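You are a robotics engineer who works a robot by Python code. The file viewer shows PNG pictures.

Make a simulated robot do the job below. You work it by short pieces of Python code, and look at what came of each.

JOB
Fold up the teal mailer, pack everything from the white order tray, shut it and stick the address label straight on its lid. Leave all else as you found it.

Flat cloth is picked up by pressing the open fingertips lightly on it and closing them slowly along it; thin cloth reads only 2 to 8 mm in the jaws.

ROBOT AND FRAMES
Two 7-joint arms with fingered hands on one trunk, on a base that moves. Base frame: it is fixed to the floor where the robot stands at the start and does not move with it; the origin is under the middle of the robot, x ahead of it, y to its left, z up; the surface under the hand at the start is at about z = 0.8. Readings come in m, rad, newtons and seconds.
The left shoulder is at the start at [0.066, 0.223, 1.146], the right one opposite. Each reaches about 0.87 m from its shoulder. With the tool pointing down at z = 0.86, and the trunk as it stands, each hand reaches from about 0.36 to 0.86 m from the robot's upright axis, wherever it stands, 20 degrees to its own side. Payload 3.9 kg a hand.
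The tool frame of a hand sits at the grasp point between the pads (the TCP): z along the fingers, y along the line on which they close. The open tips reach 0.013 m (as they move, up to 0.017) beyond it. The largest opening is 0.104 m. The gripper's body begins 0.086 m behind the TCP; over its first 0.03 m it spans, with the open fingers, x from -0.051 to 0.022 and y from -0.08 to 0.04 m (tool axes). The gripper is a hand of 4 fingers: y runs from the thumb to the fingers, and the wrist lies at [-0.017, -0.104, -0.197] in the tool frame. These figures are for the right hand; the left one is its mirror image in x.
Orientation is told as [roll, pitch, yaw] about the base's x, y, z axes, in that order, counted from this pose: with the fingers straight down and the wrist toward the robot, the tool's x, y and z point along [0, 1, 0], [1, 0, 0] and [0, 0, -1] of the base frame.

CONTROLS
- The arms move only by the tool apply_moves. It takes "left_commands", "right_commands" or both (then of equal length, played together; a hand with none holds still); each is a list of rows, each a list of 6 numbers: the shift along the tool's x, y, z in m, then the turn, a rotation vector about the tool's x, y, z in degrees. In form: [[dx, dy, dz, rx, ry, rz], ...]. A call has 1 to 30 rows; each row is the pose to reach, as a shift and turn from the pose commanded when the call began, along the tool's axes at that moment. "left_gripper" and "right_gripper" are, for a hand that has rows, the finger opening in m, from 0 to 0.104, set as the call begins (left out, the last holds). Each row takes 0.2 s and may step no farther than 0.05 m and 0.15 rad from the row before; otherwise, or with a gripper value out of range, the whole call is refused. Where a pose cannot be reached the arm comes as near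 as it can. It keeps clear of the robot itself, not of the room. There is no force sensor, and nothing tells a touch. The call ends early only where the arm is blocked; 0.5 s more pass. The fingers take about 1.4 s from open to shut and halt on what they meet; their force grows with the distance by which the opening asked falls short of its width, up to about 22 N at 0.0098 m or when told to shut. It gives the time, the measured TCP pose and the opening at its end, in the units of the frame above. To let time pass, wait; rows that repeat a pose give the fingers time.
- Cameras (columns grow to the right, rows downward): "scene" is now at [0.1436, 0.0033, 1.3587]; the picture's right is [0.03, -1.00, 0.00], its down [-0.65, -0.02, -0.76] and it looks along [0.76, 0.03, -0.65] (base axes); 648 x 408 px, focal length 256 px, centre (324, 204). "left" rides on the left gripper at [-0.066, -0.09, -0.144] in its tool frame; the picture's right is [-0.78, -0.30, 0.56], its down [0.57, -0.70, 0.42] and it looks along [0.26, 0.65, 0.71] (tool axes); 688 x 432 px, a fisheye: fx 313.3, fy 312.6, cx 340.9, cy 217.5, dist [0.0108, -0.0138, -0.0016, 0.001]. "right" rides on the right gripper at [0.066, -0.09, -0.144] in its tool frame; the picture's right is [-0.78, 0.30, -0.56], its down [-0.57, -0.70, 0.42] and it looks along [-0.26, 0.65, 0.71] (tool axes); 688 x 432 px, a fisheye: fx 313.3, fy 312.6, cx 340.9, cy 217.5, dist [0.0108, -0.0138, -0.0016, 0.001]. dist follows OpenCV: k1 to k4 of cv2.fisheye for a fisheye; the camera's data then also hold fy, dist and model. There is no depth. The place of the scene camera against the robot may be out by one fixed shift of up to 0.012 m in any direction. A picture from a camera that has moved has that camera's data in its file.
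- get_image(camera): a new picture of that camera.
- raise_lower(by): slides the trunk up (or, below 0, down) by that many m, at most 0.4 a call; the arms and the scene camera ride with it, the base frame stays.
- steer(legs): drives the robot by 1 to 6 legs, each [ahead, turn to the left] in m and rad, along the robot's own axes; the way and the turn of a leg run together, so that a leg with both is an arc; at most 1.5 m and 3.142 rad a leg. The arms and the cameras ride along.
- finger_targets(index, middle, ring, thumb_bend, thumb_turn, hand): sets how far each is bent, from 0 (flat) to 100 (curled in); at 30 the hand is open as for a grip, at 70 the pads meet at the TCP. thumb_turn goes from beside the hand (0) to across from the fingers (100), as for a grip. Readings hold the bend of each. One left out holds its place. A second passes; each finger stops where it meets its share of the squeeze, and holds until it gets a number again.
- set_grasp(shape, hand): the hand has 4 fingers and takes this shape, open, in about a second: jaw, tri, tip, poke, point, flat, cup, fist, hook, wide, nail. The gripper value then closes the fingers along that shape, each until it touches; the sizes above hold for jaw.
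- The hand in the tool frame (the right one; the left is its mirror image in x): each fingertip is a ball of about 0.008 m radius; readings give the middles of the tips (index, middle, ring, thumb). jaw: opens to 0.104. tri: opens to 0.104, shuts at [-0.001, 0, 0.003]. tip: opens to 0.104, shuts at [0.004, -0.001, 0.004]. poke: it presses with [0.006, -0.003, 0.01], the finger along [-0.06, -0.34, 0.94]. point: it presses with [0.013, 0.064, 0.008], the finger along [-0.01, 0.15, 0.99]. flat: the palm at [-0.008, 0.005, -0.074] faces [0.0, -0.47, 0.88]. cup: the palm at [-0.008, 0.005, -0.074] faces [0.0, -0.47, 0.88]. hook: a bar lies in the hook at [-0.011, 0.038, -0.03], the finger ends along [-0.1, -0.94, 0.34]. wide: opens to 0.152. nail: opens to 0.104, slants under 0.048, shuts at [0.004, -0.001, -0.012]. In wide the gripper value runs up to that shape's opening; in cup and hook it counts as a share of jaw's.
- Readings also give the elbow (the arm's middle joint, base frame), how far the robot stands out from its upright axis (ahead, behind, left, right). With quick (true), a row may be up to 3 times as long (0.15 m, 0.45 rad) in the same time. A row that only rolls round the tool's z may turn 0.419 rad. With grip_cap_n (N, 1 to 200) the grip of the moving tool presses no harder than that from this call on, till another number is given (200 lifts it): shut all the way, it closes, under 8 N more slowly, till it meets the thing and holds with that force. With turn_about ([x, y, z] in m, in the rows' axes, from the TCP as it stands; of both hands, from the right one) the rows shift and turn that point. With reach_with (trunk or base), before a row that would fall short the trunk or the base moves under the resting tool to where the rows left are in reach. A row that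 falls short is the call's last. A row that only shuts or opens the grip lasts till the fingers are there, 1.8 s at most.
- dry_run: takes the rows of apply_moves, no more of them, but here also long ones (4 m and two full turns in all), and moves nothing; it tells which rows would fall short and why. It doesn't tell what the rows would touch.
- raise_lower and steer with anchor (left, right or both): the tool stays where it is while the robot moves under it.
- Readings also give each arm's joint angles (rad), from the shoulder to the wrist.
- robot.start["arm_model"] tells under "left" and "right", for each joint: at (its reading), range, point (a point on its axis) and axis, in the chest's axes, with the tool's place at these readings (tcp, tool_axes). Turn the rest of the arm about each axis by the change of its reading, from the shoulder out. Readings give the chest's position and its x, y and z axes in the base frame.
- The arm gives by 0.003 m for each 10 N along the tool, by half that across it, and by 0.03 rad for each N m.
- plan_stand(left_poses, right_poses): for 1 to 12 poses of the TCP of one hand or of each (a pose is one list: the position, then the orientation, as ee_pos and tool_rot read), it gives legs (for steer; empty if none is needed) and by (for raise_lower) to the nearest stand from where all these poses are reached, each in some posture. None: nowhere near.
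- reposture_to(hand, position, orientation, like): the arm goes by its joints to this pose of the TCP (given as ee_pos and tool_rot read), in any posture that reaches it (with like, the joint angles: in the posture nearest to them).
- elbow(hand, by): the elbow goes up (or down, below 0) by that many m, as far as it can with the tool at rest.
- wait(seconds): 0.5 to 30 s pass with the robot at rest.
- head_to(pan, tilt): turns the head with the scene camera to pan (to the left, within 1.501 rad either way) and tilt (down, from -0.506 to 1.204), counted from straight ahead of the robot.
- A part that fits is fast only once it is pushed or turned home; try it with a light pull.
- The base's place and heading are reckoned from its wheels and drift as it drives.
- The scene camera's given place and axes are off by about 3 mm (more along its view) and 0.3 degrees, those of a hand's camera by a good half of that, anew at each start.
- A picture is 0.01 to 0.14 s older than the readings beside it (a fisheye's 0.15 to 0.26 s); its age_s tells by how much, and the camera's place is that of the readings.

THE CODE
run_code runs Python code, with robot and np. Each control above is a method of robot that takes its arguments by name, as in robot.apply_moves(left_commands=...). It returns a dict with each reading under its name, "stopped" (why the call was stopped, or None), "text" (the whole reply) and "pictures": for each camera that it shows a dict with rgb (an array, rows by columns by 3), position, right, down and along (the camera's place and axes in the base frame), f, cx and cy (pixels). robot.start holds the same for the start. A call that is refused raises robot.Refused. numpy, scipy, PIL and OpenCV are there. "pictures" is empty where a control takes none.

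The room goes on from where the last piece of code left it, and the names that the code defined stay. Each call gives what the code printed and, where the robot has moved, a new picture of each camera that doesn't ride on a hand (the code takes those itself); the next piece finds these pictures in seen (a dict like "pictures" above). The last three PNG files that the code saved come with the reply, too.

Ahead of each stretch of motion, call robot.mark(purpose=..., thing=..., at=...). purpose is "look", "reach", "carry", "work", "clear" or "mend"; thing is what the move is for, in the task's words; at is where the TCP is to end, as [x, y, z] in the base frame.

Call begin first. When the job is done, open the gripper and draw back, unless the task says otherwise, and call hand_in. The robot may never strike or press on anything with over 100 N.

Request:
begin()

```text
The code runs in /workdir/runs/start0.
time: 0.0
left_ee_pos: [0.4945, 0.3514, 1.0142]
left_tool_rot: [0.001, 0.0, -0.001]
left_finger_gap: 0.1033
left_shape: jaw
left_bend: [30.0, 30.0, 30.0, 30.0, 98.0]
left_fingertips: [[-0.0119, 0.0596, 0.0031], [0.0105, 0.0598, 0.0042], [0.0357, 0.0602, -0.0003], [0.0005, -0.0589, 0.002]]
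left_joint angles: [-0.173, 1.508, 0.312, 2.321, 1.21, -1.222, 0.733]
left_elbow: [0.0791, 0.5121, 1.1328]
right_ee_pos: [0.5194, -0.1491, 1.0737]
right_tool_rot: [0.0, 0.001, 0.0]
right_finger_gap: 0.1035
right_shape: jaw
right_bend: [30.0, 30.0, 30.0, 30.0, 98.0]
right_fingertips: [[0.0125, 0.0589, 0.0032], [-0.0112, 0.0603, 0.0044], [-0.035, 0.0597, -0.0003], [-0.0003, -0.0606, 0.0008]]
right_joint angles: [0.993, 1.134, -0.442, 2.0, -2.023, 1.684, -2.292]
right_elbow: [0.2725, -0.4421, 1.1323]
trunk travel left (down, up): [-0.598, 0.342]
robot x, y, heading: [0.0004, -0.0017, -0.002]
stands out: [0.597, 0.235, 0.582, 0.521]
chest position: [0.0003, 0.0003, 1.1463]
chest axes: [[1.0, 0.0, -0.0002], [0.0, 1.0, -0.0001], [0.0002, 0.0001, 1.0]]
head pan, tilt: [0.035, 0.714]
at 0 s; pictures: scene
```

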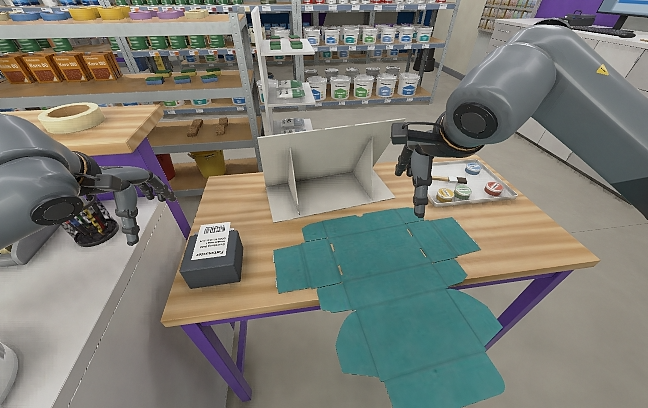

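```python
from PIL import Image
import json
print({k:(v if k not in('pictures',) else list(v.keys())) for k,v in robot.start.items() if k!='text'})
pics={}
for c in ['scene','left','right']:
    r=robot.get_image(camera=c)
    p=r['pictures'][c]
    pics[c]=p
    print(c,{k:v for k,v in p.items() if k!='rgb'})
    im=Image.fromarray(p['rgb']); im.resize((im.width*2,im.height*2),Image.LANCZOS).save(f'{c}0.png')
```

```text
{'stopped': None, 'time': 0.0, 'left_ee_pos': [0.4945, 0.3514, 1.0142], 'left_tool_rot': [0.001, 0.0, -0.001], 'left_finger_gap': 0.1033, 'left_shape': 'jaw', 'left_bend': [30.0, 30.0, 30.0, 30.0, 98.0], 'left_fingertips': [[-0.0119, 0.0596, 0.0031], [0.0105, 0.0598, 0.0042], [0.0357, 0.0602, -0.0003], [0.0005, -0.0589, 0.002]], 'left_joint angles': [-0.173, 1.508, 0.312, 2.321, 1.21, -1.222, 0.733], 'left_elbow': [0.0791, 0.5121, 1.1328], 'right_ee_pos': [0.5194, -0.1491, 1.0737], 'right_tool_rot': [0.0, 0.001, 0.0], 'right_finger_gap': 0.1035, 'right_shape': 'jaw', 'right_bend': [30.0, 30.0, 30.0, 30.0, 98.0], 'right_fingertips': [[0.0125, 0.0589, 0.0032], [-0.0112, 0.0603, 0.0044], [-0.035, 0.0597, -0.0003], [-0.0003, -0.0606, 0.0008]], 'right_joint angles': [0.993, 1.134, -0.442, 2.0, -2.023, 1.684, -2.292], 'right_elbow': [0.2725, -0.4421, 1.1323], 'trunk travel left (down, up)': [-0.598, 0.342], 'robot x, y, heading': [0.0004, -0.0017, -0.002], 'stands out': [0.597, 0.235, 0.582, 0.521], 'chest position': [0.0003, 0.0003, 1.1463], 'chest axes': [[1.0, 0.0, -0.0002], [0.0, 1.0, -0.0001], [0.0002, 0.0001, 1.0]], 'head pan, tilt': [0.035, 0.714], 'pictures': ['scene', 'right', 'left'], 'arm_model': {'left': {'at': [-0.17261, 1.50849, 0.31294, 2.32129, 1.21039, -1.22138, 0.73374], 'range': [[-1.15192, 2.96706], [-0.40143, 2.56563], [-2.56563, 2.56563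], [0.03491, 2.51327], [-2.86234, 2.86234], [-2.00713, 2.00713], [-3.00197, 3.00197]], 'point': [[0.0698, 0.1535, 0.0001], [0.0663, 0.2229, 0.0004], [0.061, 0.3093, -0.0046], [0.0781, 0.5131, -0.0117], [0.1801, 0.4676, 0.006], [0.3899, 0.3674, 0.0648], [0.423, 0.3674, 0.0209]], 'axis': [[0.0, -0.9553, -0.2956], [0.9852, 0.0508, -0.1639], [0.0609, -0.9965, 0.0571], [0.1506, -0.0474, -0.9875], [-0.7632, 0.6293, -0.1466], [-0.5349, -0.7426, -0.4031], [-0.6019, 0.0001, 0.7986]], 'slides': [False, False, False, False, False, False, False], 'tcp': [0.4943, 0.3506, -0.1318], 'tool_axes': [[0.0001, 1.0, 0.0], [1.0, -0.0001, 0.0001], [0.0001, 0.0, -1.0]]}, 'right': {'at': [0.99362, 1.13464, -0.44122, 2.00067, -2.02371, 1.68494, -2.29162], 'range': [[-1.15192, 2.96706], [-0.40143, 2.56563], [-2.56563, 2.56563], [0.03491, 2.51327], [-2.86234, 2.86234], [-2.00713, 2.00713], [-3.00197, 3.00197]], 'point': [[0.0698, -0.1536, 0.0001], [0.087, -0.2204, 0.009], [0.1359, -0.2912, -0.0024], [0.2724, -0.4431, -0.0148], [0.3466, -0.3782, 0.0405], [0.4151, -0.1646, 0.1253], [0.4482, -0.1646, 0.0814]], 'axis': [[0.0, -0.9554, 0.2955], [-0.5456, -0.2476, -0.8006], [0.5627, -0.8162, -0.131], [-0.3285, -0.3663, 0.8706], [0.455, 0.7464, 0.4857], [-0.6005, 0.6599, -0.4516], [0.6015, 0.0007, -0.7989]], 'slides': [False, False, False, False, False, False, False], 'tcp': [0.5195, -0.1477, -0.0713], 'tool_axes': [[-0.0004, 1.0, 0.0005], [1.0, 0.0004, -0.0004], [-0.0004, 0.0005, -1.0]]}}}
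scene {'position': array([0.1436, 0.0033, 1.3587]), 'right': array([ 3.480e-02, -9.994e-01,  1.000e-04]), 'down': array([-0.6544, -0.0228, -0.7558]), 'along': array([ 0.7554,  0.0263, -0.6548]), 'f': 256.5, 'cx': 324.0, 'cy': 204.0, 'age_s': 0.019}
left {'position': array([0.4035, 0.2837, 1.1566]), 'right': array([-0.2973, -0.7752, -0.5574]), 'down': array([-0.7024,  0.5731, -0.4222]), 'along': array([ 0.6467,  0.2659, -0.7149]), 'f': 313.3, 'cx': 340.9, 'cy': 217.5, 'fy': 312.6, 'dist': array([ 0.0108, -0.0138, -0.0016,  0.001 ]), 'model': 'fisheye', 'age_s': 0.258}
right {'position': array([ 0.4303, -0.0808,  1.2166]), 'right': array([ 0.2963, -0.7768,  0.5557]), 'down': array([-0.7015, -0.5718, -0.4253]), 'along': array([ 0.6481, -0.2638, -0.7144]), 'f': 313.3, 'cx': 340.9, 'cy': 217.5, 'fy': 312.6, 'dist': array([ 0.0108, -0.0138, -0.0016,  0.001 ]), 'model': 'fisheye', 'age_s': 0.226}
at 0 s; pictures: scene0.png, left0.png, right0.png
```

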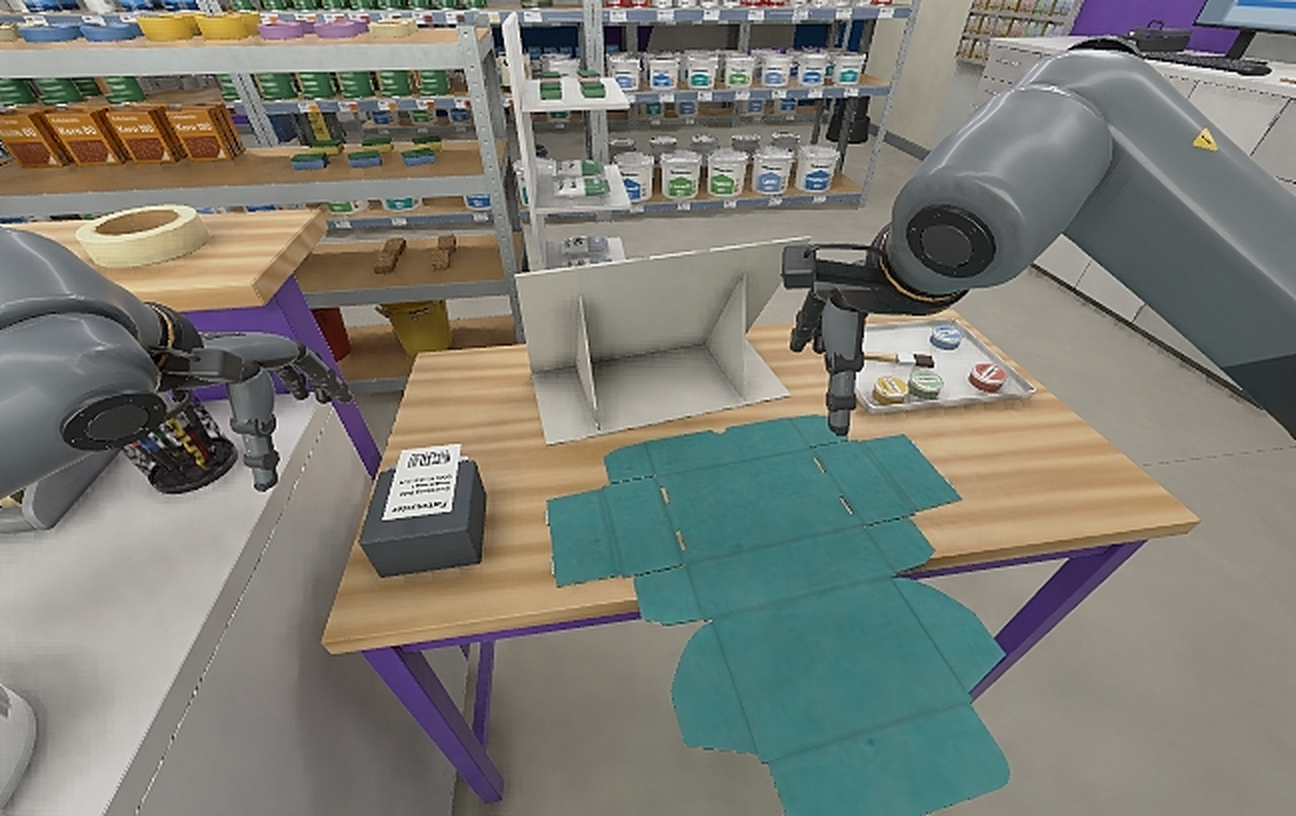

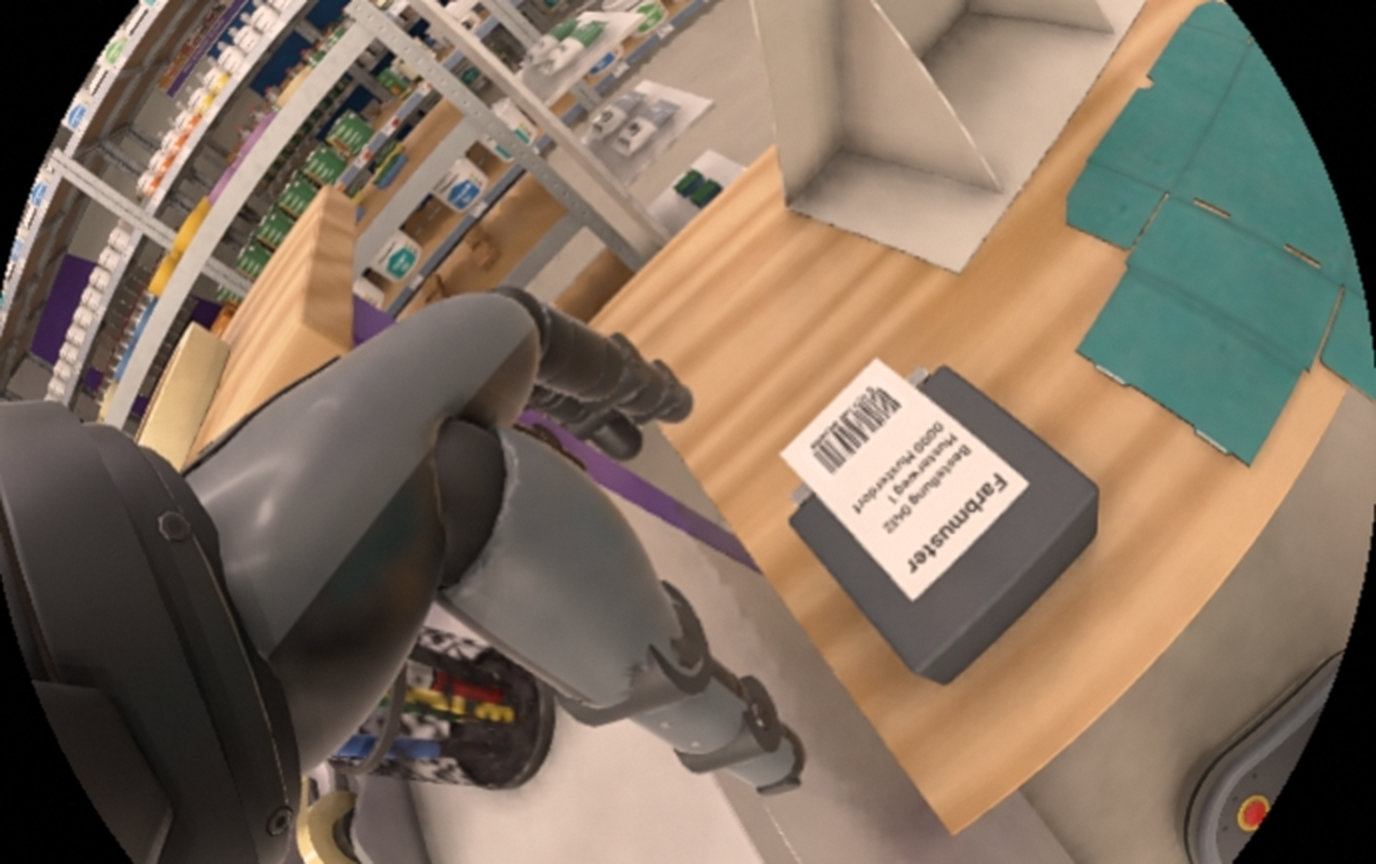

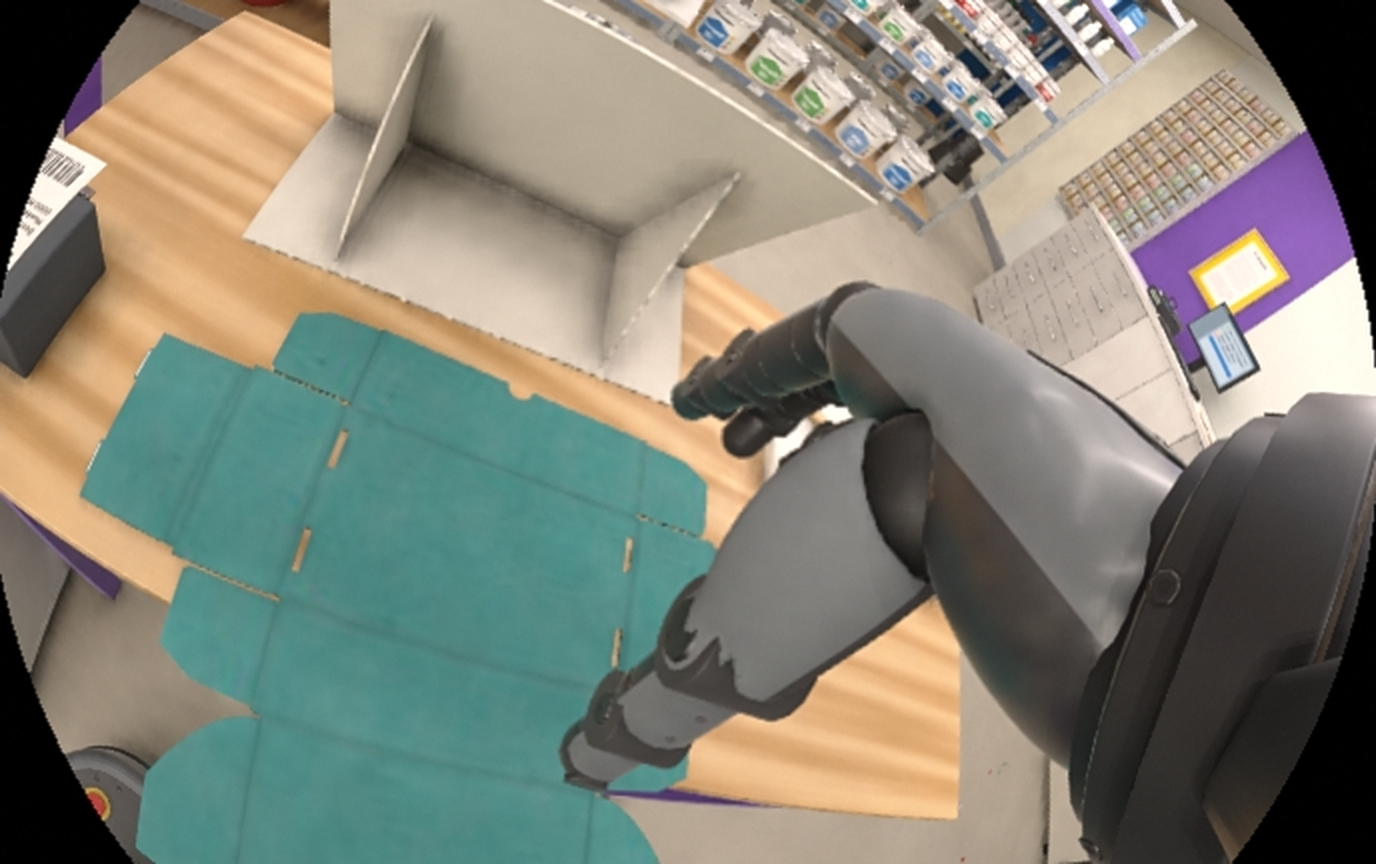

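```python
import cv2
from scipy.spatial.transform import Rotation as Rot
def ray(p,u,v):
    if p.get('model')=='fisheye':
        K=np.array([[p['f'],0,p['cx']],[0,p['fy'],p['cy']],[0,0,1]])
        x=(u-p['cx'])/p['f']; y=(v-p['cy'])/p['fy']
        td=np.hypot(x,y); k=p['dist']; t=td
        for _ in range(20):
            f=t*(1+k[0]*t**2+k[1]*t**4+k[2]*t**6+k[3]*t**8)-td
            df=1+3*k[0]*t**2+5*k[1]*t**4+7*k[2]*t**6+9*k[3]*t**8
            t-=f/df
        s=np.sin(t)/max(td,1e-9)
        d=np.array([x*s,y*s,np.cos(t)])
    else:
        d=np.array([(u-p['cx'])/p['f'],(v-p['cy'])/p['f'],1.])
    w=d[0]*np.array(p['right'])+d[1]*np.array(p['down'])+d[2]*np.array(p['along'])
    return np.array(p['position'],float),w/np.linalg.norm(w)
def proj(p,P):
    P=np.asarray(P,float); d=P-np.array(p['position'])
    x=d@np.array(p['right']); y=d@np.array(p['down']); z=d@np.array(p['along'])
    if p.get('model')=='fisheye':
        r=np.hypot(x,y); t=np.arctan2(r,z); k=p['dist']
        td=t*(1+k[0]*t**2+k[1]*t**4+k[2]*t**6+k[3]*t**8)
        s=td/np.maximum(r,1e-9)
        return np.stack([p['cx']+p['f']*x*s,p['cy']+p['fy']*y*s],-1)
    return np.stack([p['cx']+p['f']*x/z,p['cy']+p['f']*y/z],-1)
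def onz(p,u,v,z):
    o,d=ray(p,u,v); return o+d*(z-o[2])/d[2]
def tri(*obs):
    A=np.zeros((3,3));b=np.zeros(3);rs=[]
    for p,u,v in obs:
        o,d=ray(p,u,v);M=np.eye(3)-np.outer(d,d);A+=M;b+=M@o;rs.append((o,M))
    X=np.linalg.solve(A,b)
    return X,[round(float(np.linalg.norm(M@(X-o))),4) for o,M in rs]
def ortho(p,z,x0,x1,y0,y1,res=0.001,grid=0.05,name=None):
    xs=np.arange(x1,x0,-res); ys=np.arange(y1,y0,-res)
    X,Y=np.meshgrid(xs,ys,indexing='ij')
    uv=proj(p,np.stack([X,Y,np.full_like(X,z)],-1)).astype(np.float32)
    im=cv2.remap(p['rgb'],uv[...,0],uv[...,1],cv2.INTER_CUBIC)
    im=np.ascontiguousarray(im)
    if grid:
        for gx in np.arange(np.ceil(x0/grid)*grid,x1,grid):
            r=int(round((x1-gx)/res)); cv2.line(im,(0,r),(12,r),(255,0,0),1); cv2.putText(im,f'{gx:.2f}',(14,r+4),0,0.4,(255,0,0),1)
            for gy in np.arange(np.ceil(y0/grid)*grid,y1,grid):
                c=int(round((y1-gy)/res)); cv2.drawMarker(im,(c,r),(255,0,0),cv2.MARKER_CROSS,5,1)
        for gy in np.arange(np.ceil(y0/grid)*grid,y1,grid):
            c=int(round((y1-gy)/res)); cv2.putText(im,f'{gy:.2f}',(c-16,12),0,0.4,(255,0,0),1)
    if name: Image.fromarray(im).save(name)
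    return im
def crop(p,u0,v0,u1,v1,s=5,name='c.png',step=10):
    im=cv2.resize(p['rgb'][v0:v1,u0:u1],None,fx=s,fy=s,interpolation=cv2.INTER_CUBIC)
    im=np.ascontiguousarray(im)
    if step:
        for u in range((u0//step+1)*step,u1,step):
            c=int((u-u0+.5)*s); cv2.line(im,(c,0),(c,6),(255,0,0),1)
            if u%(2*step)==0: cv2.putText(im,str(u),(c-12,18),0,0.4,(255,0,0),1)
        for v in range((v0//step+1)*step,v1,step):
            r=int((v-v0+.5)*s); cv2.line(im,(0,r),(6,r),(255,0,0),1)
            if v%(2*step)==0: cv2.putText(im,str(v),(8,r+4),0,0.4,(255,0,0),1)
    Image.fromarray(im).save(name); return im
S,L,R=pics['scene'],pics['left'],pics['right']
S0,L0,R0=S,L,R
h=lambda a:a/2-0.25
def o2(p,u,v): return (p,h(u),h(v))
print('stand FL',tri(o2(S,546,444),o2(L,960,272),o2(R,244,237)))
print('slot1',tri(o2(S,665,495),o2(L,1212,208),o2(R,338,449)))
print('slot2',tri(o2(S,680,540),o2(L,1302,255),o2(R,301,550)))
print('slot3',tri(o2(S,820,465),o2(R,628,555)))
print('slot4',tri(o2(S,847,505),o2(R,617,648)))
print('flapcorner',tri(o2(S,557,586),o2(L,1249,465),o2(R,81,495)))
print('flapcorner2',tri(o2(S,547,499),o2(L,1077,351),o2(R,165,334)))
print('table NL',tri(o2(S,323,640),o2(L,953,833)))
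print('table NR',tri(o2(S,1199,520),o2(R,957,817)))
print('label c',tri(o2(S,461,444),o2(L,877,358),o2(R,106,163)))
print('label c',tri(o2(S,402,449),o2(L,781,454),o2(R,57,138)))
print('label c',tri(o2(S,383,520),o2(L,911,600)))
print('label c',tri(o2(S,452,515),o2(L,1028,484)))
print('rib top L',tri(o2(S,581,294),o2(R,431,17)))
print('rib top R',tri(o2(S,744,273),o2(R,738,173)))
print('rib bot L',tri(o2(S,598,429),o2(R,339,259),o2(L,1003,190)))
print('rib bot R',tri(o2(S,744,398),o2(R,604,369),o2(L,1113,33)))
print('wall TR',tri(o2(S,811,238),o2(R,877,203)))
ortho(S,0.8,0.1,0.95,-0.65,0.45,name='os.png');ortho(R,0.8,0.1,0.95,-0.65,0.45,name='or.png')
```

```text
stand FL (array([0.68961685, 0.17443913, 0.80964139]), [0.003, 0.0034, 0.0035])
slot1 (array([ 0.59995458, -0.00486682,  0.80814546]), [0.0018, 0.002, 0.0029])
slot2 (array([ 0.52717279, -0.02476279,  0.80842566]), [0.0018, 0.0017, 0.0024])
slot3 (array([ 0.66971456, -0.23167335,  0.80000169]), [0.0, 0.0])
slot4 (array([ 0.59478965, -0.25173035,  0.80194076]), [0.0002, 0.0002])
flapcorner (array([0.4586694 , 0.12036668, 0.80777508]), [0.0014, 0.0024, 0.0029])
flapcorner2 (array([0.58439807, 0.15506565, 0.80896758]), [0.0017, 0.0032, 0.0028])
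table NL (array([0.38438017, 0.36089076, 0.81107183]), [0.0001, 0.0001])
table NR (array([ 0.58775058, -0.71438753,  0.80024788]), [0.0006, 0.0006])
label c (array([0.61659247, 0.26593109, 0.88084761]), [0.0018, 0.0025, 0.0034])
label c (array([0.60922214, 0.34200068, 0.87213852]), [0.0041, 0.004, 0.0028])
label c (array([0.48987145, 0.31626456, 0.88249425]), [0.0003, 0.0003])
label c (array([0.50528554, 0.2431081 , 0.87647287]), [0.0014, 0.0014])
rib top L (array([0.78723413, 0.12019014, 1.00928081]), [0.0005, 0.0005])
rib top R (array([ 0.88023871, -0.11789044,  1.00106933]), [0.001, 0.001])
rib bot L (array([0.72742176, 0.09932566, 0.81020445]), [0.0038, 0.0046, 0.003])
rib bot R (array([ 0.80750701, -0.1360229 ,  0.80895005]), [0.0032, 0.0025, 0.0028])
wall TR (array([ 0.80535907, -0.18747857,  1.08721013]), [0.0006, 0.0006])
at 0 s; pictures: os.png, or.png
```

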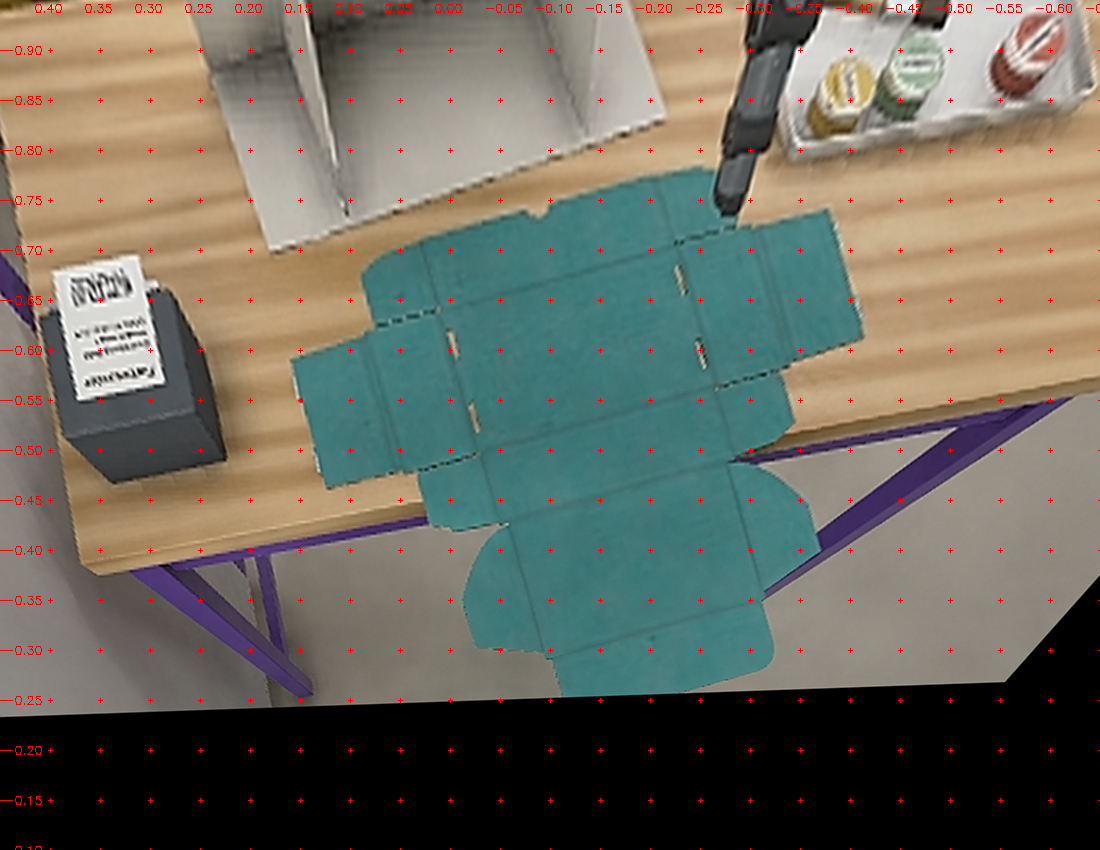

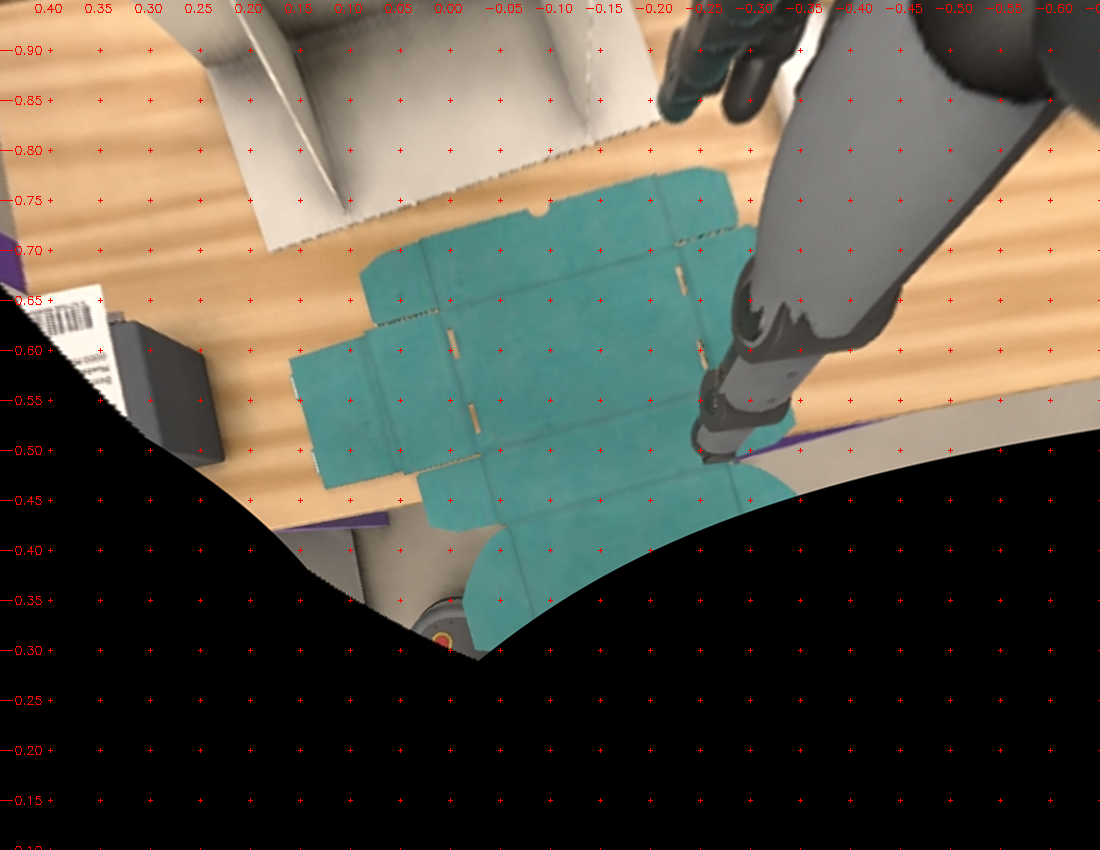

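```python
crop(S,250,105,530,240,s=5,name='a.png')
crop(R,20,130,380,420,s=4,name='b.png')
crop(L,370,0,688,360,s=4,name='c.png')
```

```text
at 0 s; pictures: a.png, b.png, c.png
```

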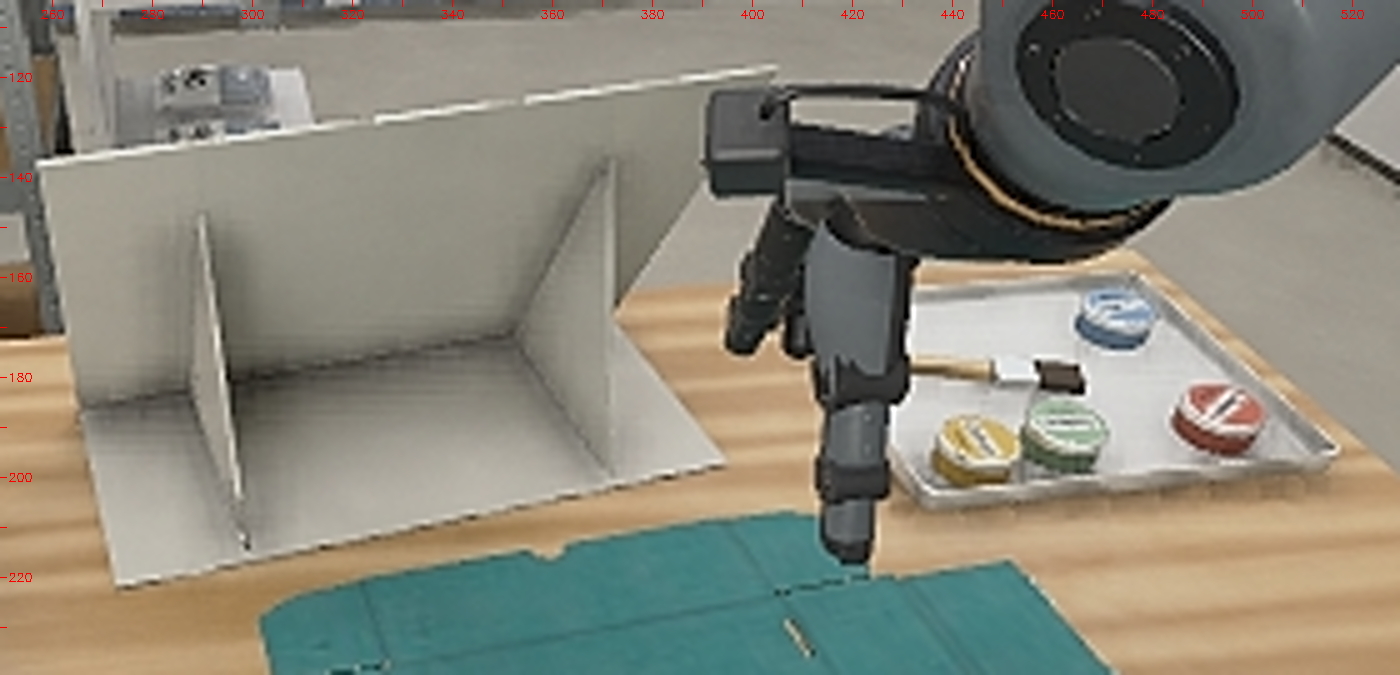

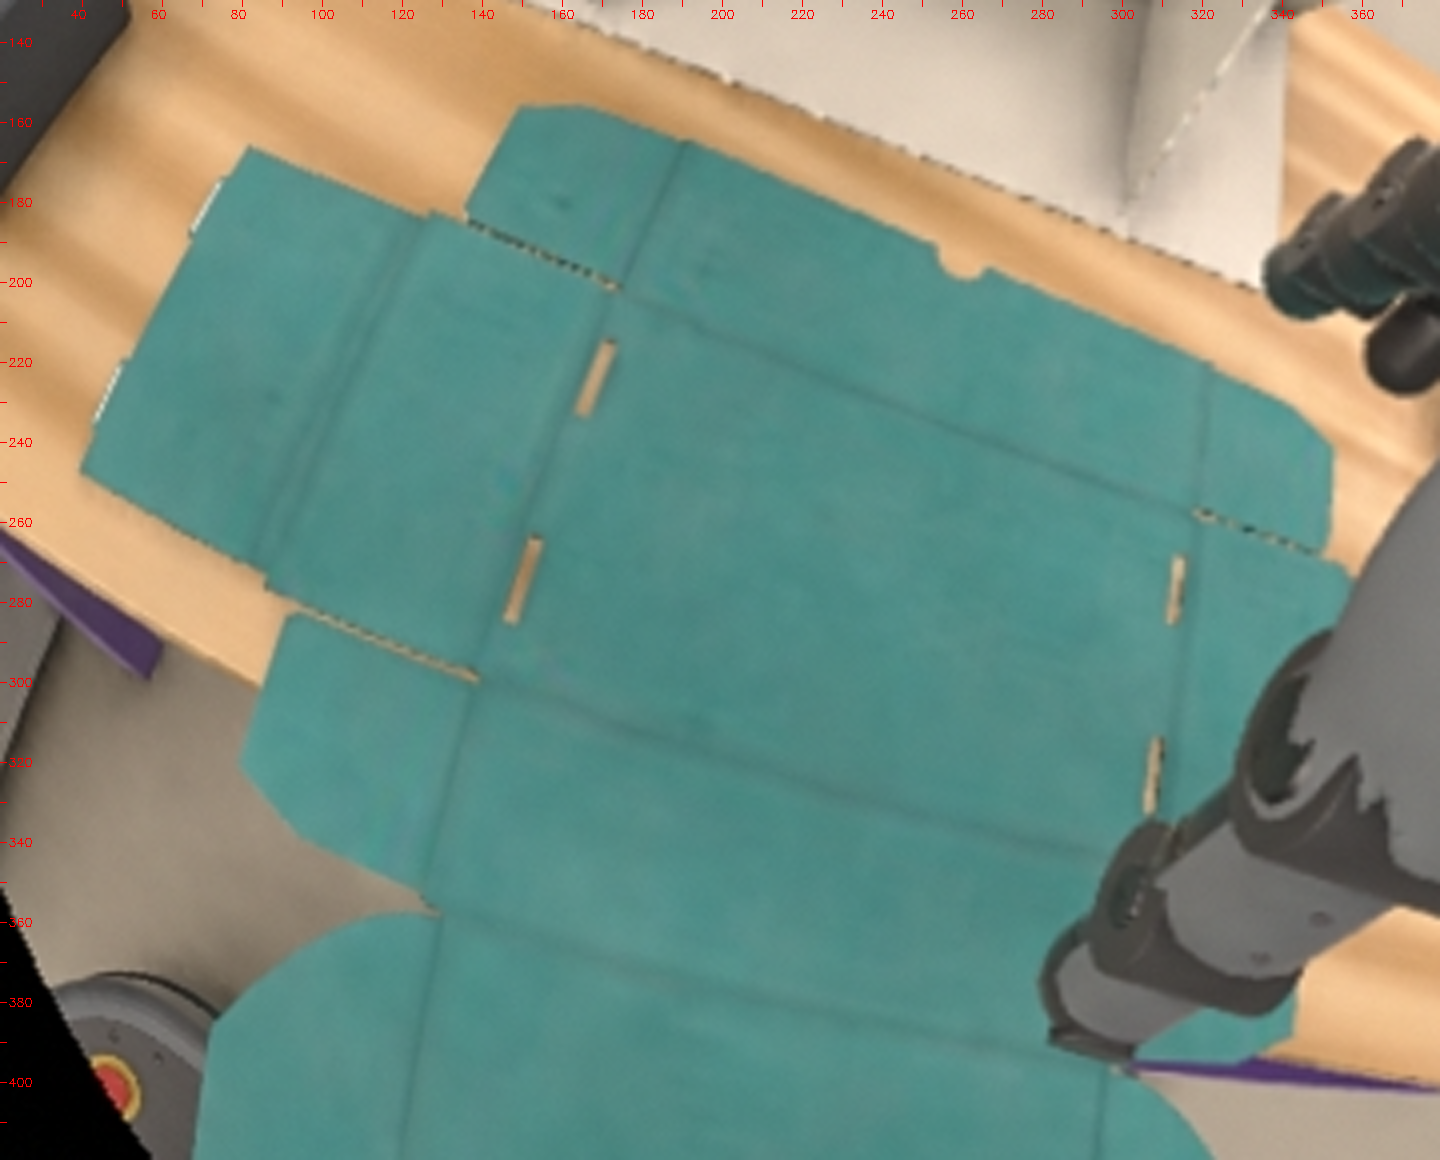

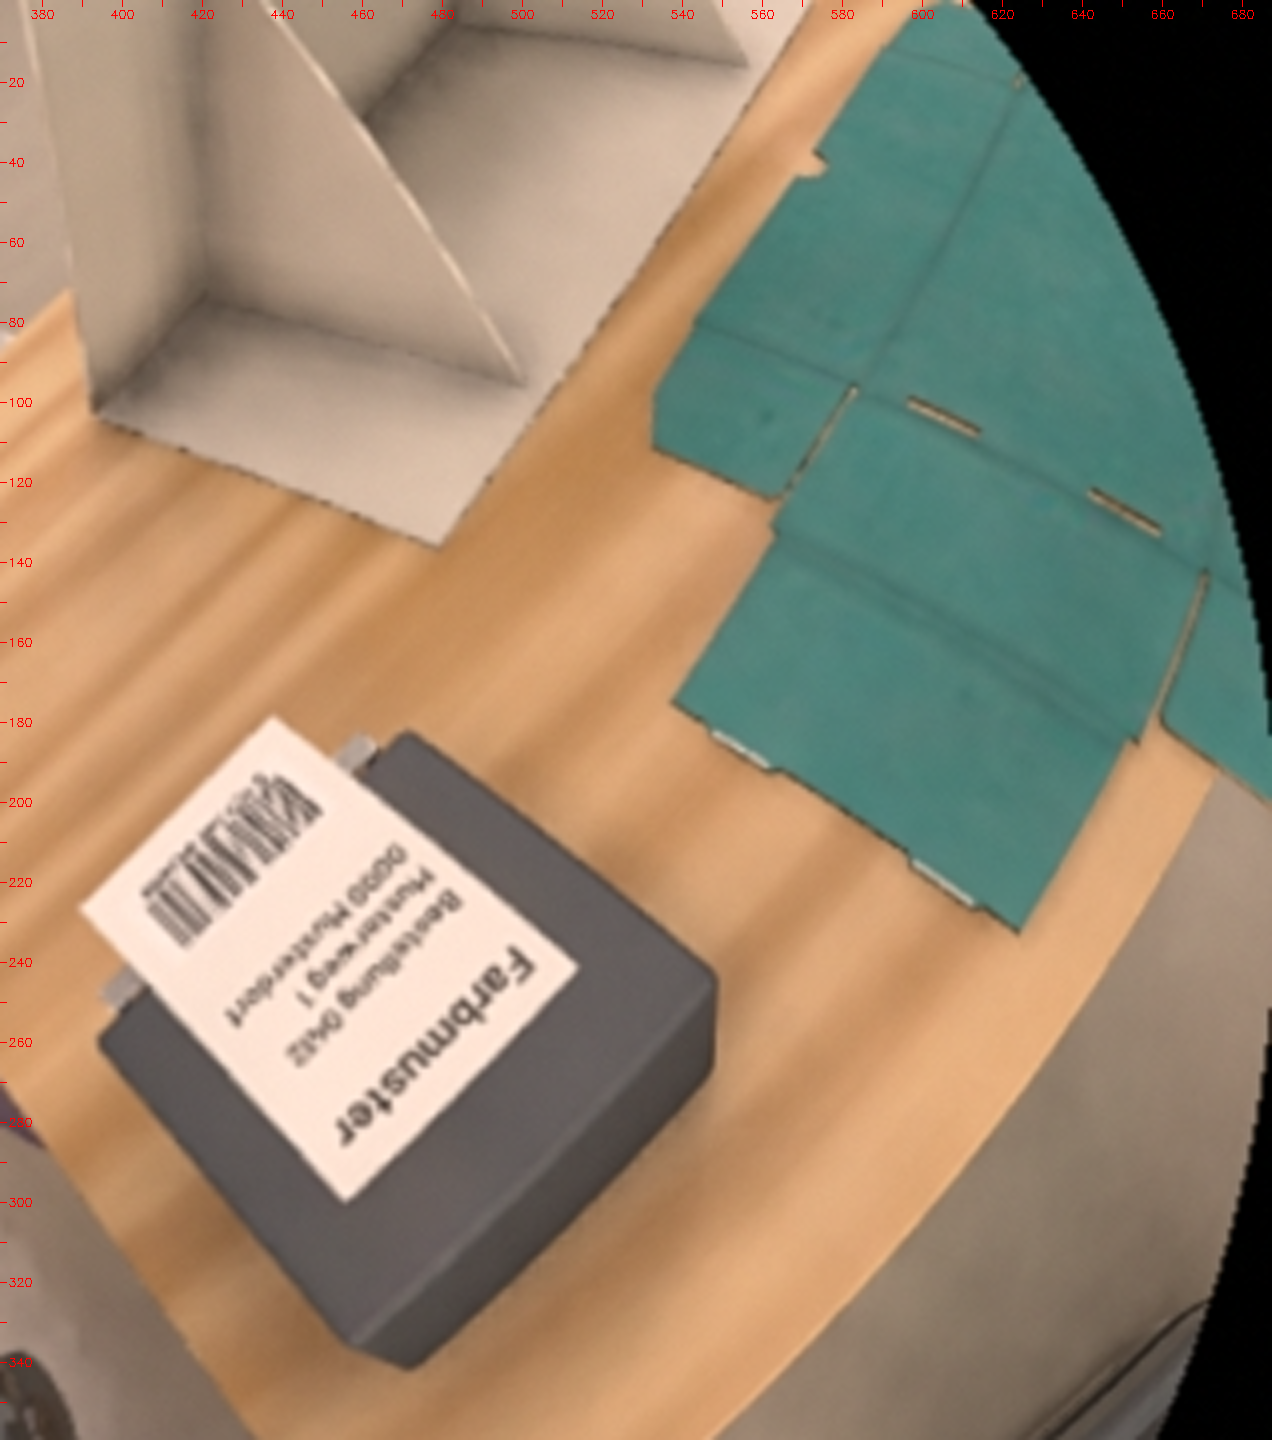

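```python
def b4(u,v): return (R,20+u/4-0.5,130+v/4-0.5)
def c4(u,v): return (L,370+u/4-0.5,0+v/4-0.5)
pairs={'flapF':((249,147),(671,703)),'flapN':((81,471),(1019,935)),'slot1':((597,378),(944,415)),'slot2':((523,581),(1126,511)),
'earF':((466,210),(771,500)),'earF2':((519,106),(652,447)),'notchL':((935,245),(793,177)),'notchR':((990,267),(813,150)),'cut':((620,288),(856,386)),'cutN':((480,680),(1207,570)),'sp':((265,588),(1140,745))}
for k,(a,b) in pairs.items(): print(k,tri(b4(*a),c4(*b)))
print(tri(o2(L,960,272),o2(R,244,237)), tri(o2(L,877,358),o2(R,106,163)))
def orthoF(p,c,ang,z,u0,u1,v0,v1,res=0.0005,grid=0.02,name=None):
    us=np.arange(u1,u0,-res); vs=np.arange(v1,v0,-res)
    U,V=np.meshgrid(us,vs,indexing='ij'); ca,sa=np.cos(ang),np.sin(ang)
    X=c[0]+U*ca-V*sa; Y=c[1]+U*sa+V*ca
    uv=proj(p,np.stack([X,Y,np.full_like(X,z)],-1)).astype(np.float32)
    im=np.ascontiguousarray(cv2.remap(p['rgb'],uv[...,0],uv[...,1],cv2.INTER_CUBIC))
    if grid:
        for gx in np.arange(np.ceil(u0/grid)*grid,u1,grid):
            r=int(round((u1-gx)/res)); cv2.putText(im,f'{gx*1000:.0f}',(2,r+4),0,0.4,(255,0,0),1)
            for gy in np.arange(np.ceil(v0/grid)*grid,v1,grid):
                cc=int(round((v1-gy)/res)); cv2.drawMarker(im,(cc,r),(255,0,0),cv2.MARKER_CROSS,3,1)
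        for gy in np.arange(np.ceil(v0/grid)*grid,v1,grid):
            cc=int(round((v1-gy)/res)); cv2.putText(im,f'{gy*1000:.0f}',(cc-12,12),0,0.35,(255,0,0),1)
    if name: Image.fromarray(im).save(name)
    return im
orthoF(R,(0.601,-0.127),np.radians(15),0.803,-0.32,0.22,-0.32,0.32,name='a.png')
orthoF(S,(0.601,-0.127),np.radians(15),0.803,-0.38,0.22,-0.32,0.32,name='b.png')
orthoF(L,(0.601,-0.127),np.radians(15),0.803,-0.2,0.22,-0.15,0.55,name='c.png')
```

```text
flapF (array([0.58492966, 0.15539409, 0.80822812]), [0.0025, 0.0025])
flapN (array([0.45836031, 0.12032493, 0.80775878]), [0.0027, 0.0027])
slot1 (array([ 0.6006611 , -0.0055468 ,  0.80923661]), [0.0021, 0.0021])
slot2 (array([ 0.52736393, -0.02579372,  0.80886196]), [0.002, 0.002])
earF (array([0.62093627, 0.07271247, 0.80776519]), [0.0028, 0.0028])
earF2 (array([0.66817201, 0.08707348, 0.80870479]), [0.0027, 0.0027])
notchL (array([ 0.73282289, -0.07616766,  0.80814112]), [0.0019, 0.0019])
notchR (array([ 0.73930413, -0.09967025,  0.80825939]), [0.0024, 0.0024])
cut (array([0.63359316, 0.00852595, 0.80909929]), [0.0025, 0.0025])
cutN (array([ 0.49226311, -0.03172684,  0.80851801]), [0.0021, 0.0021])
sp (array([0.47203295, 0.04296001, 0.80729836]), [0.0026, 0.0026])
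(array([0.6904823 , 0.17286035, 0.80861482]), [0.003, 0.003]) (array([0.61697196, 0.26504798, 0.88147427]), [0.0028, 0.0028])
at 0 s; pictures: a.png, b.png, c.png
```

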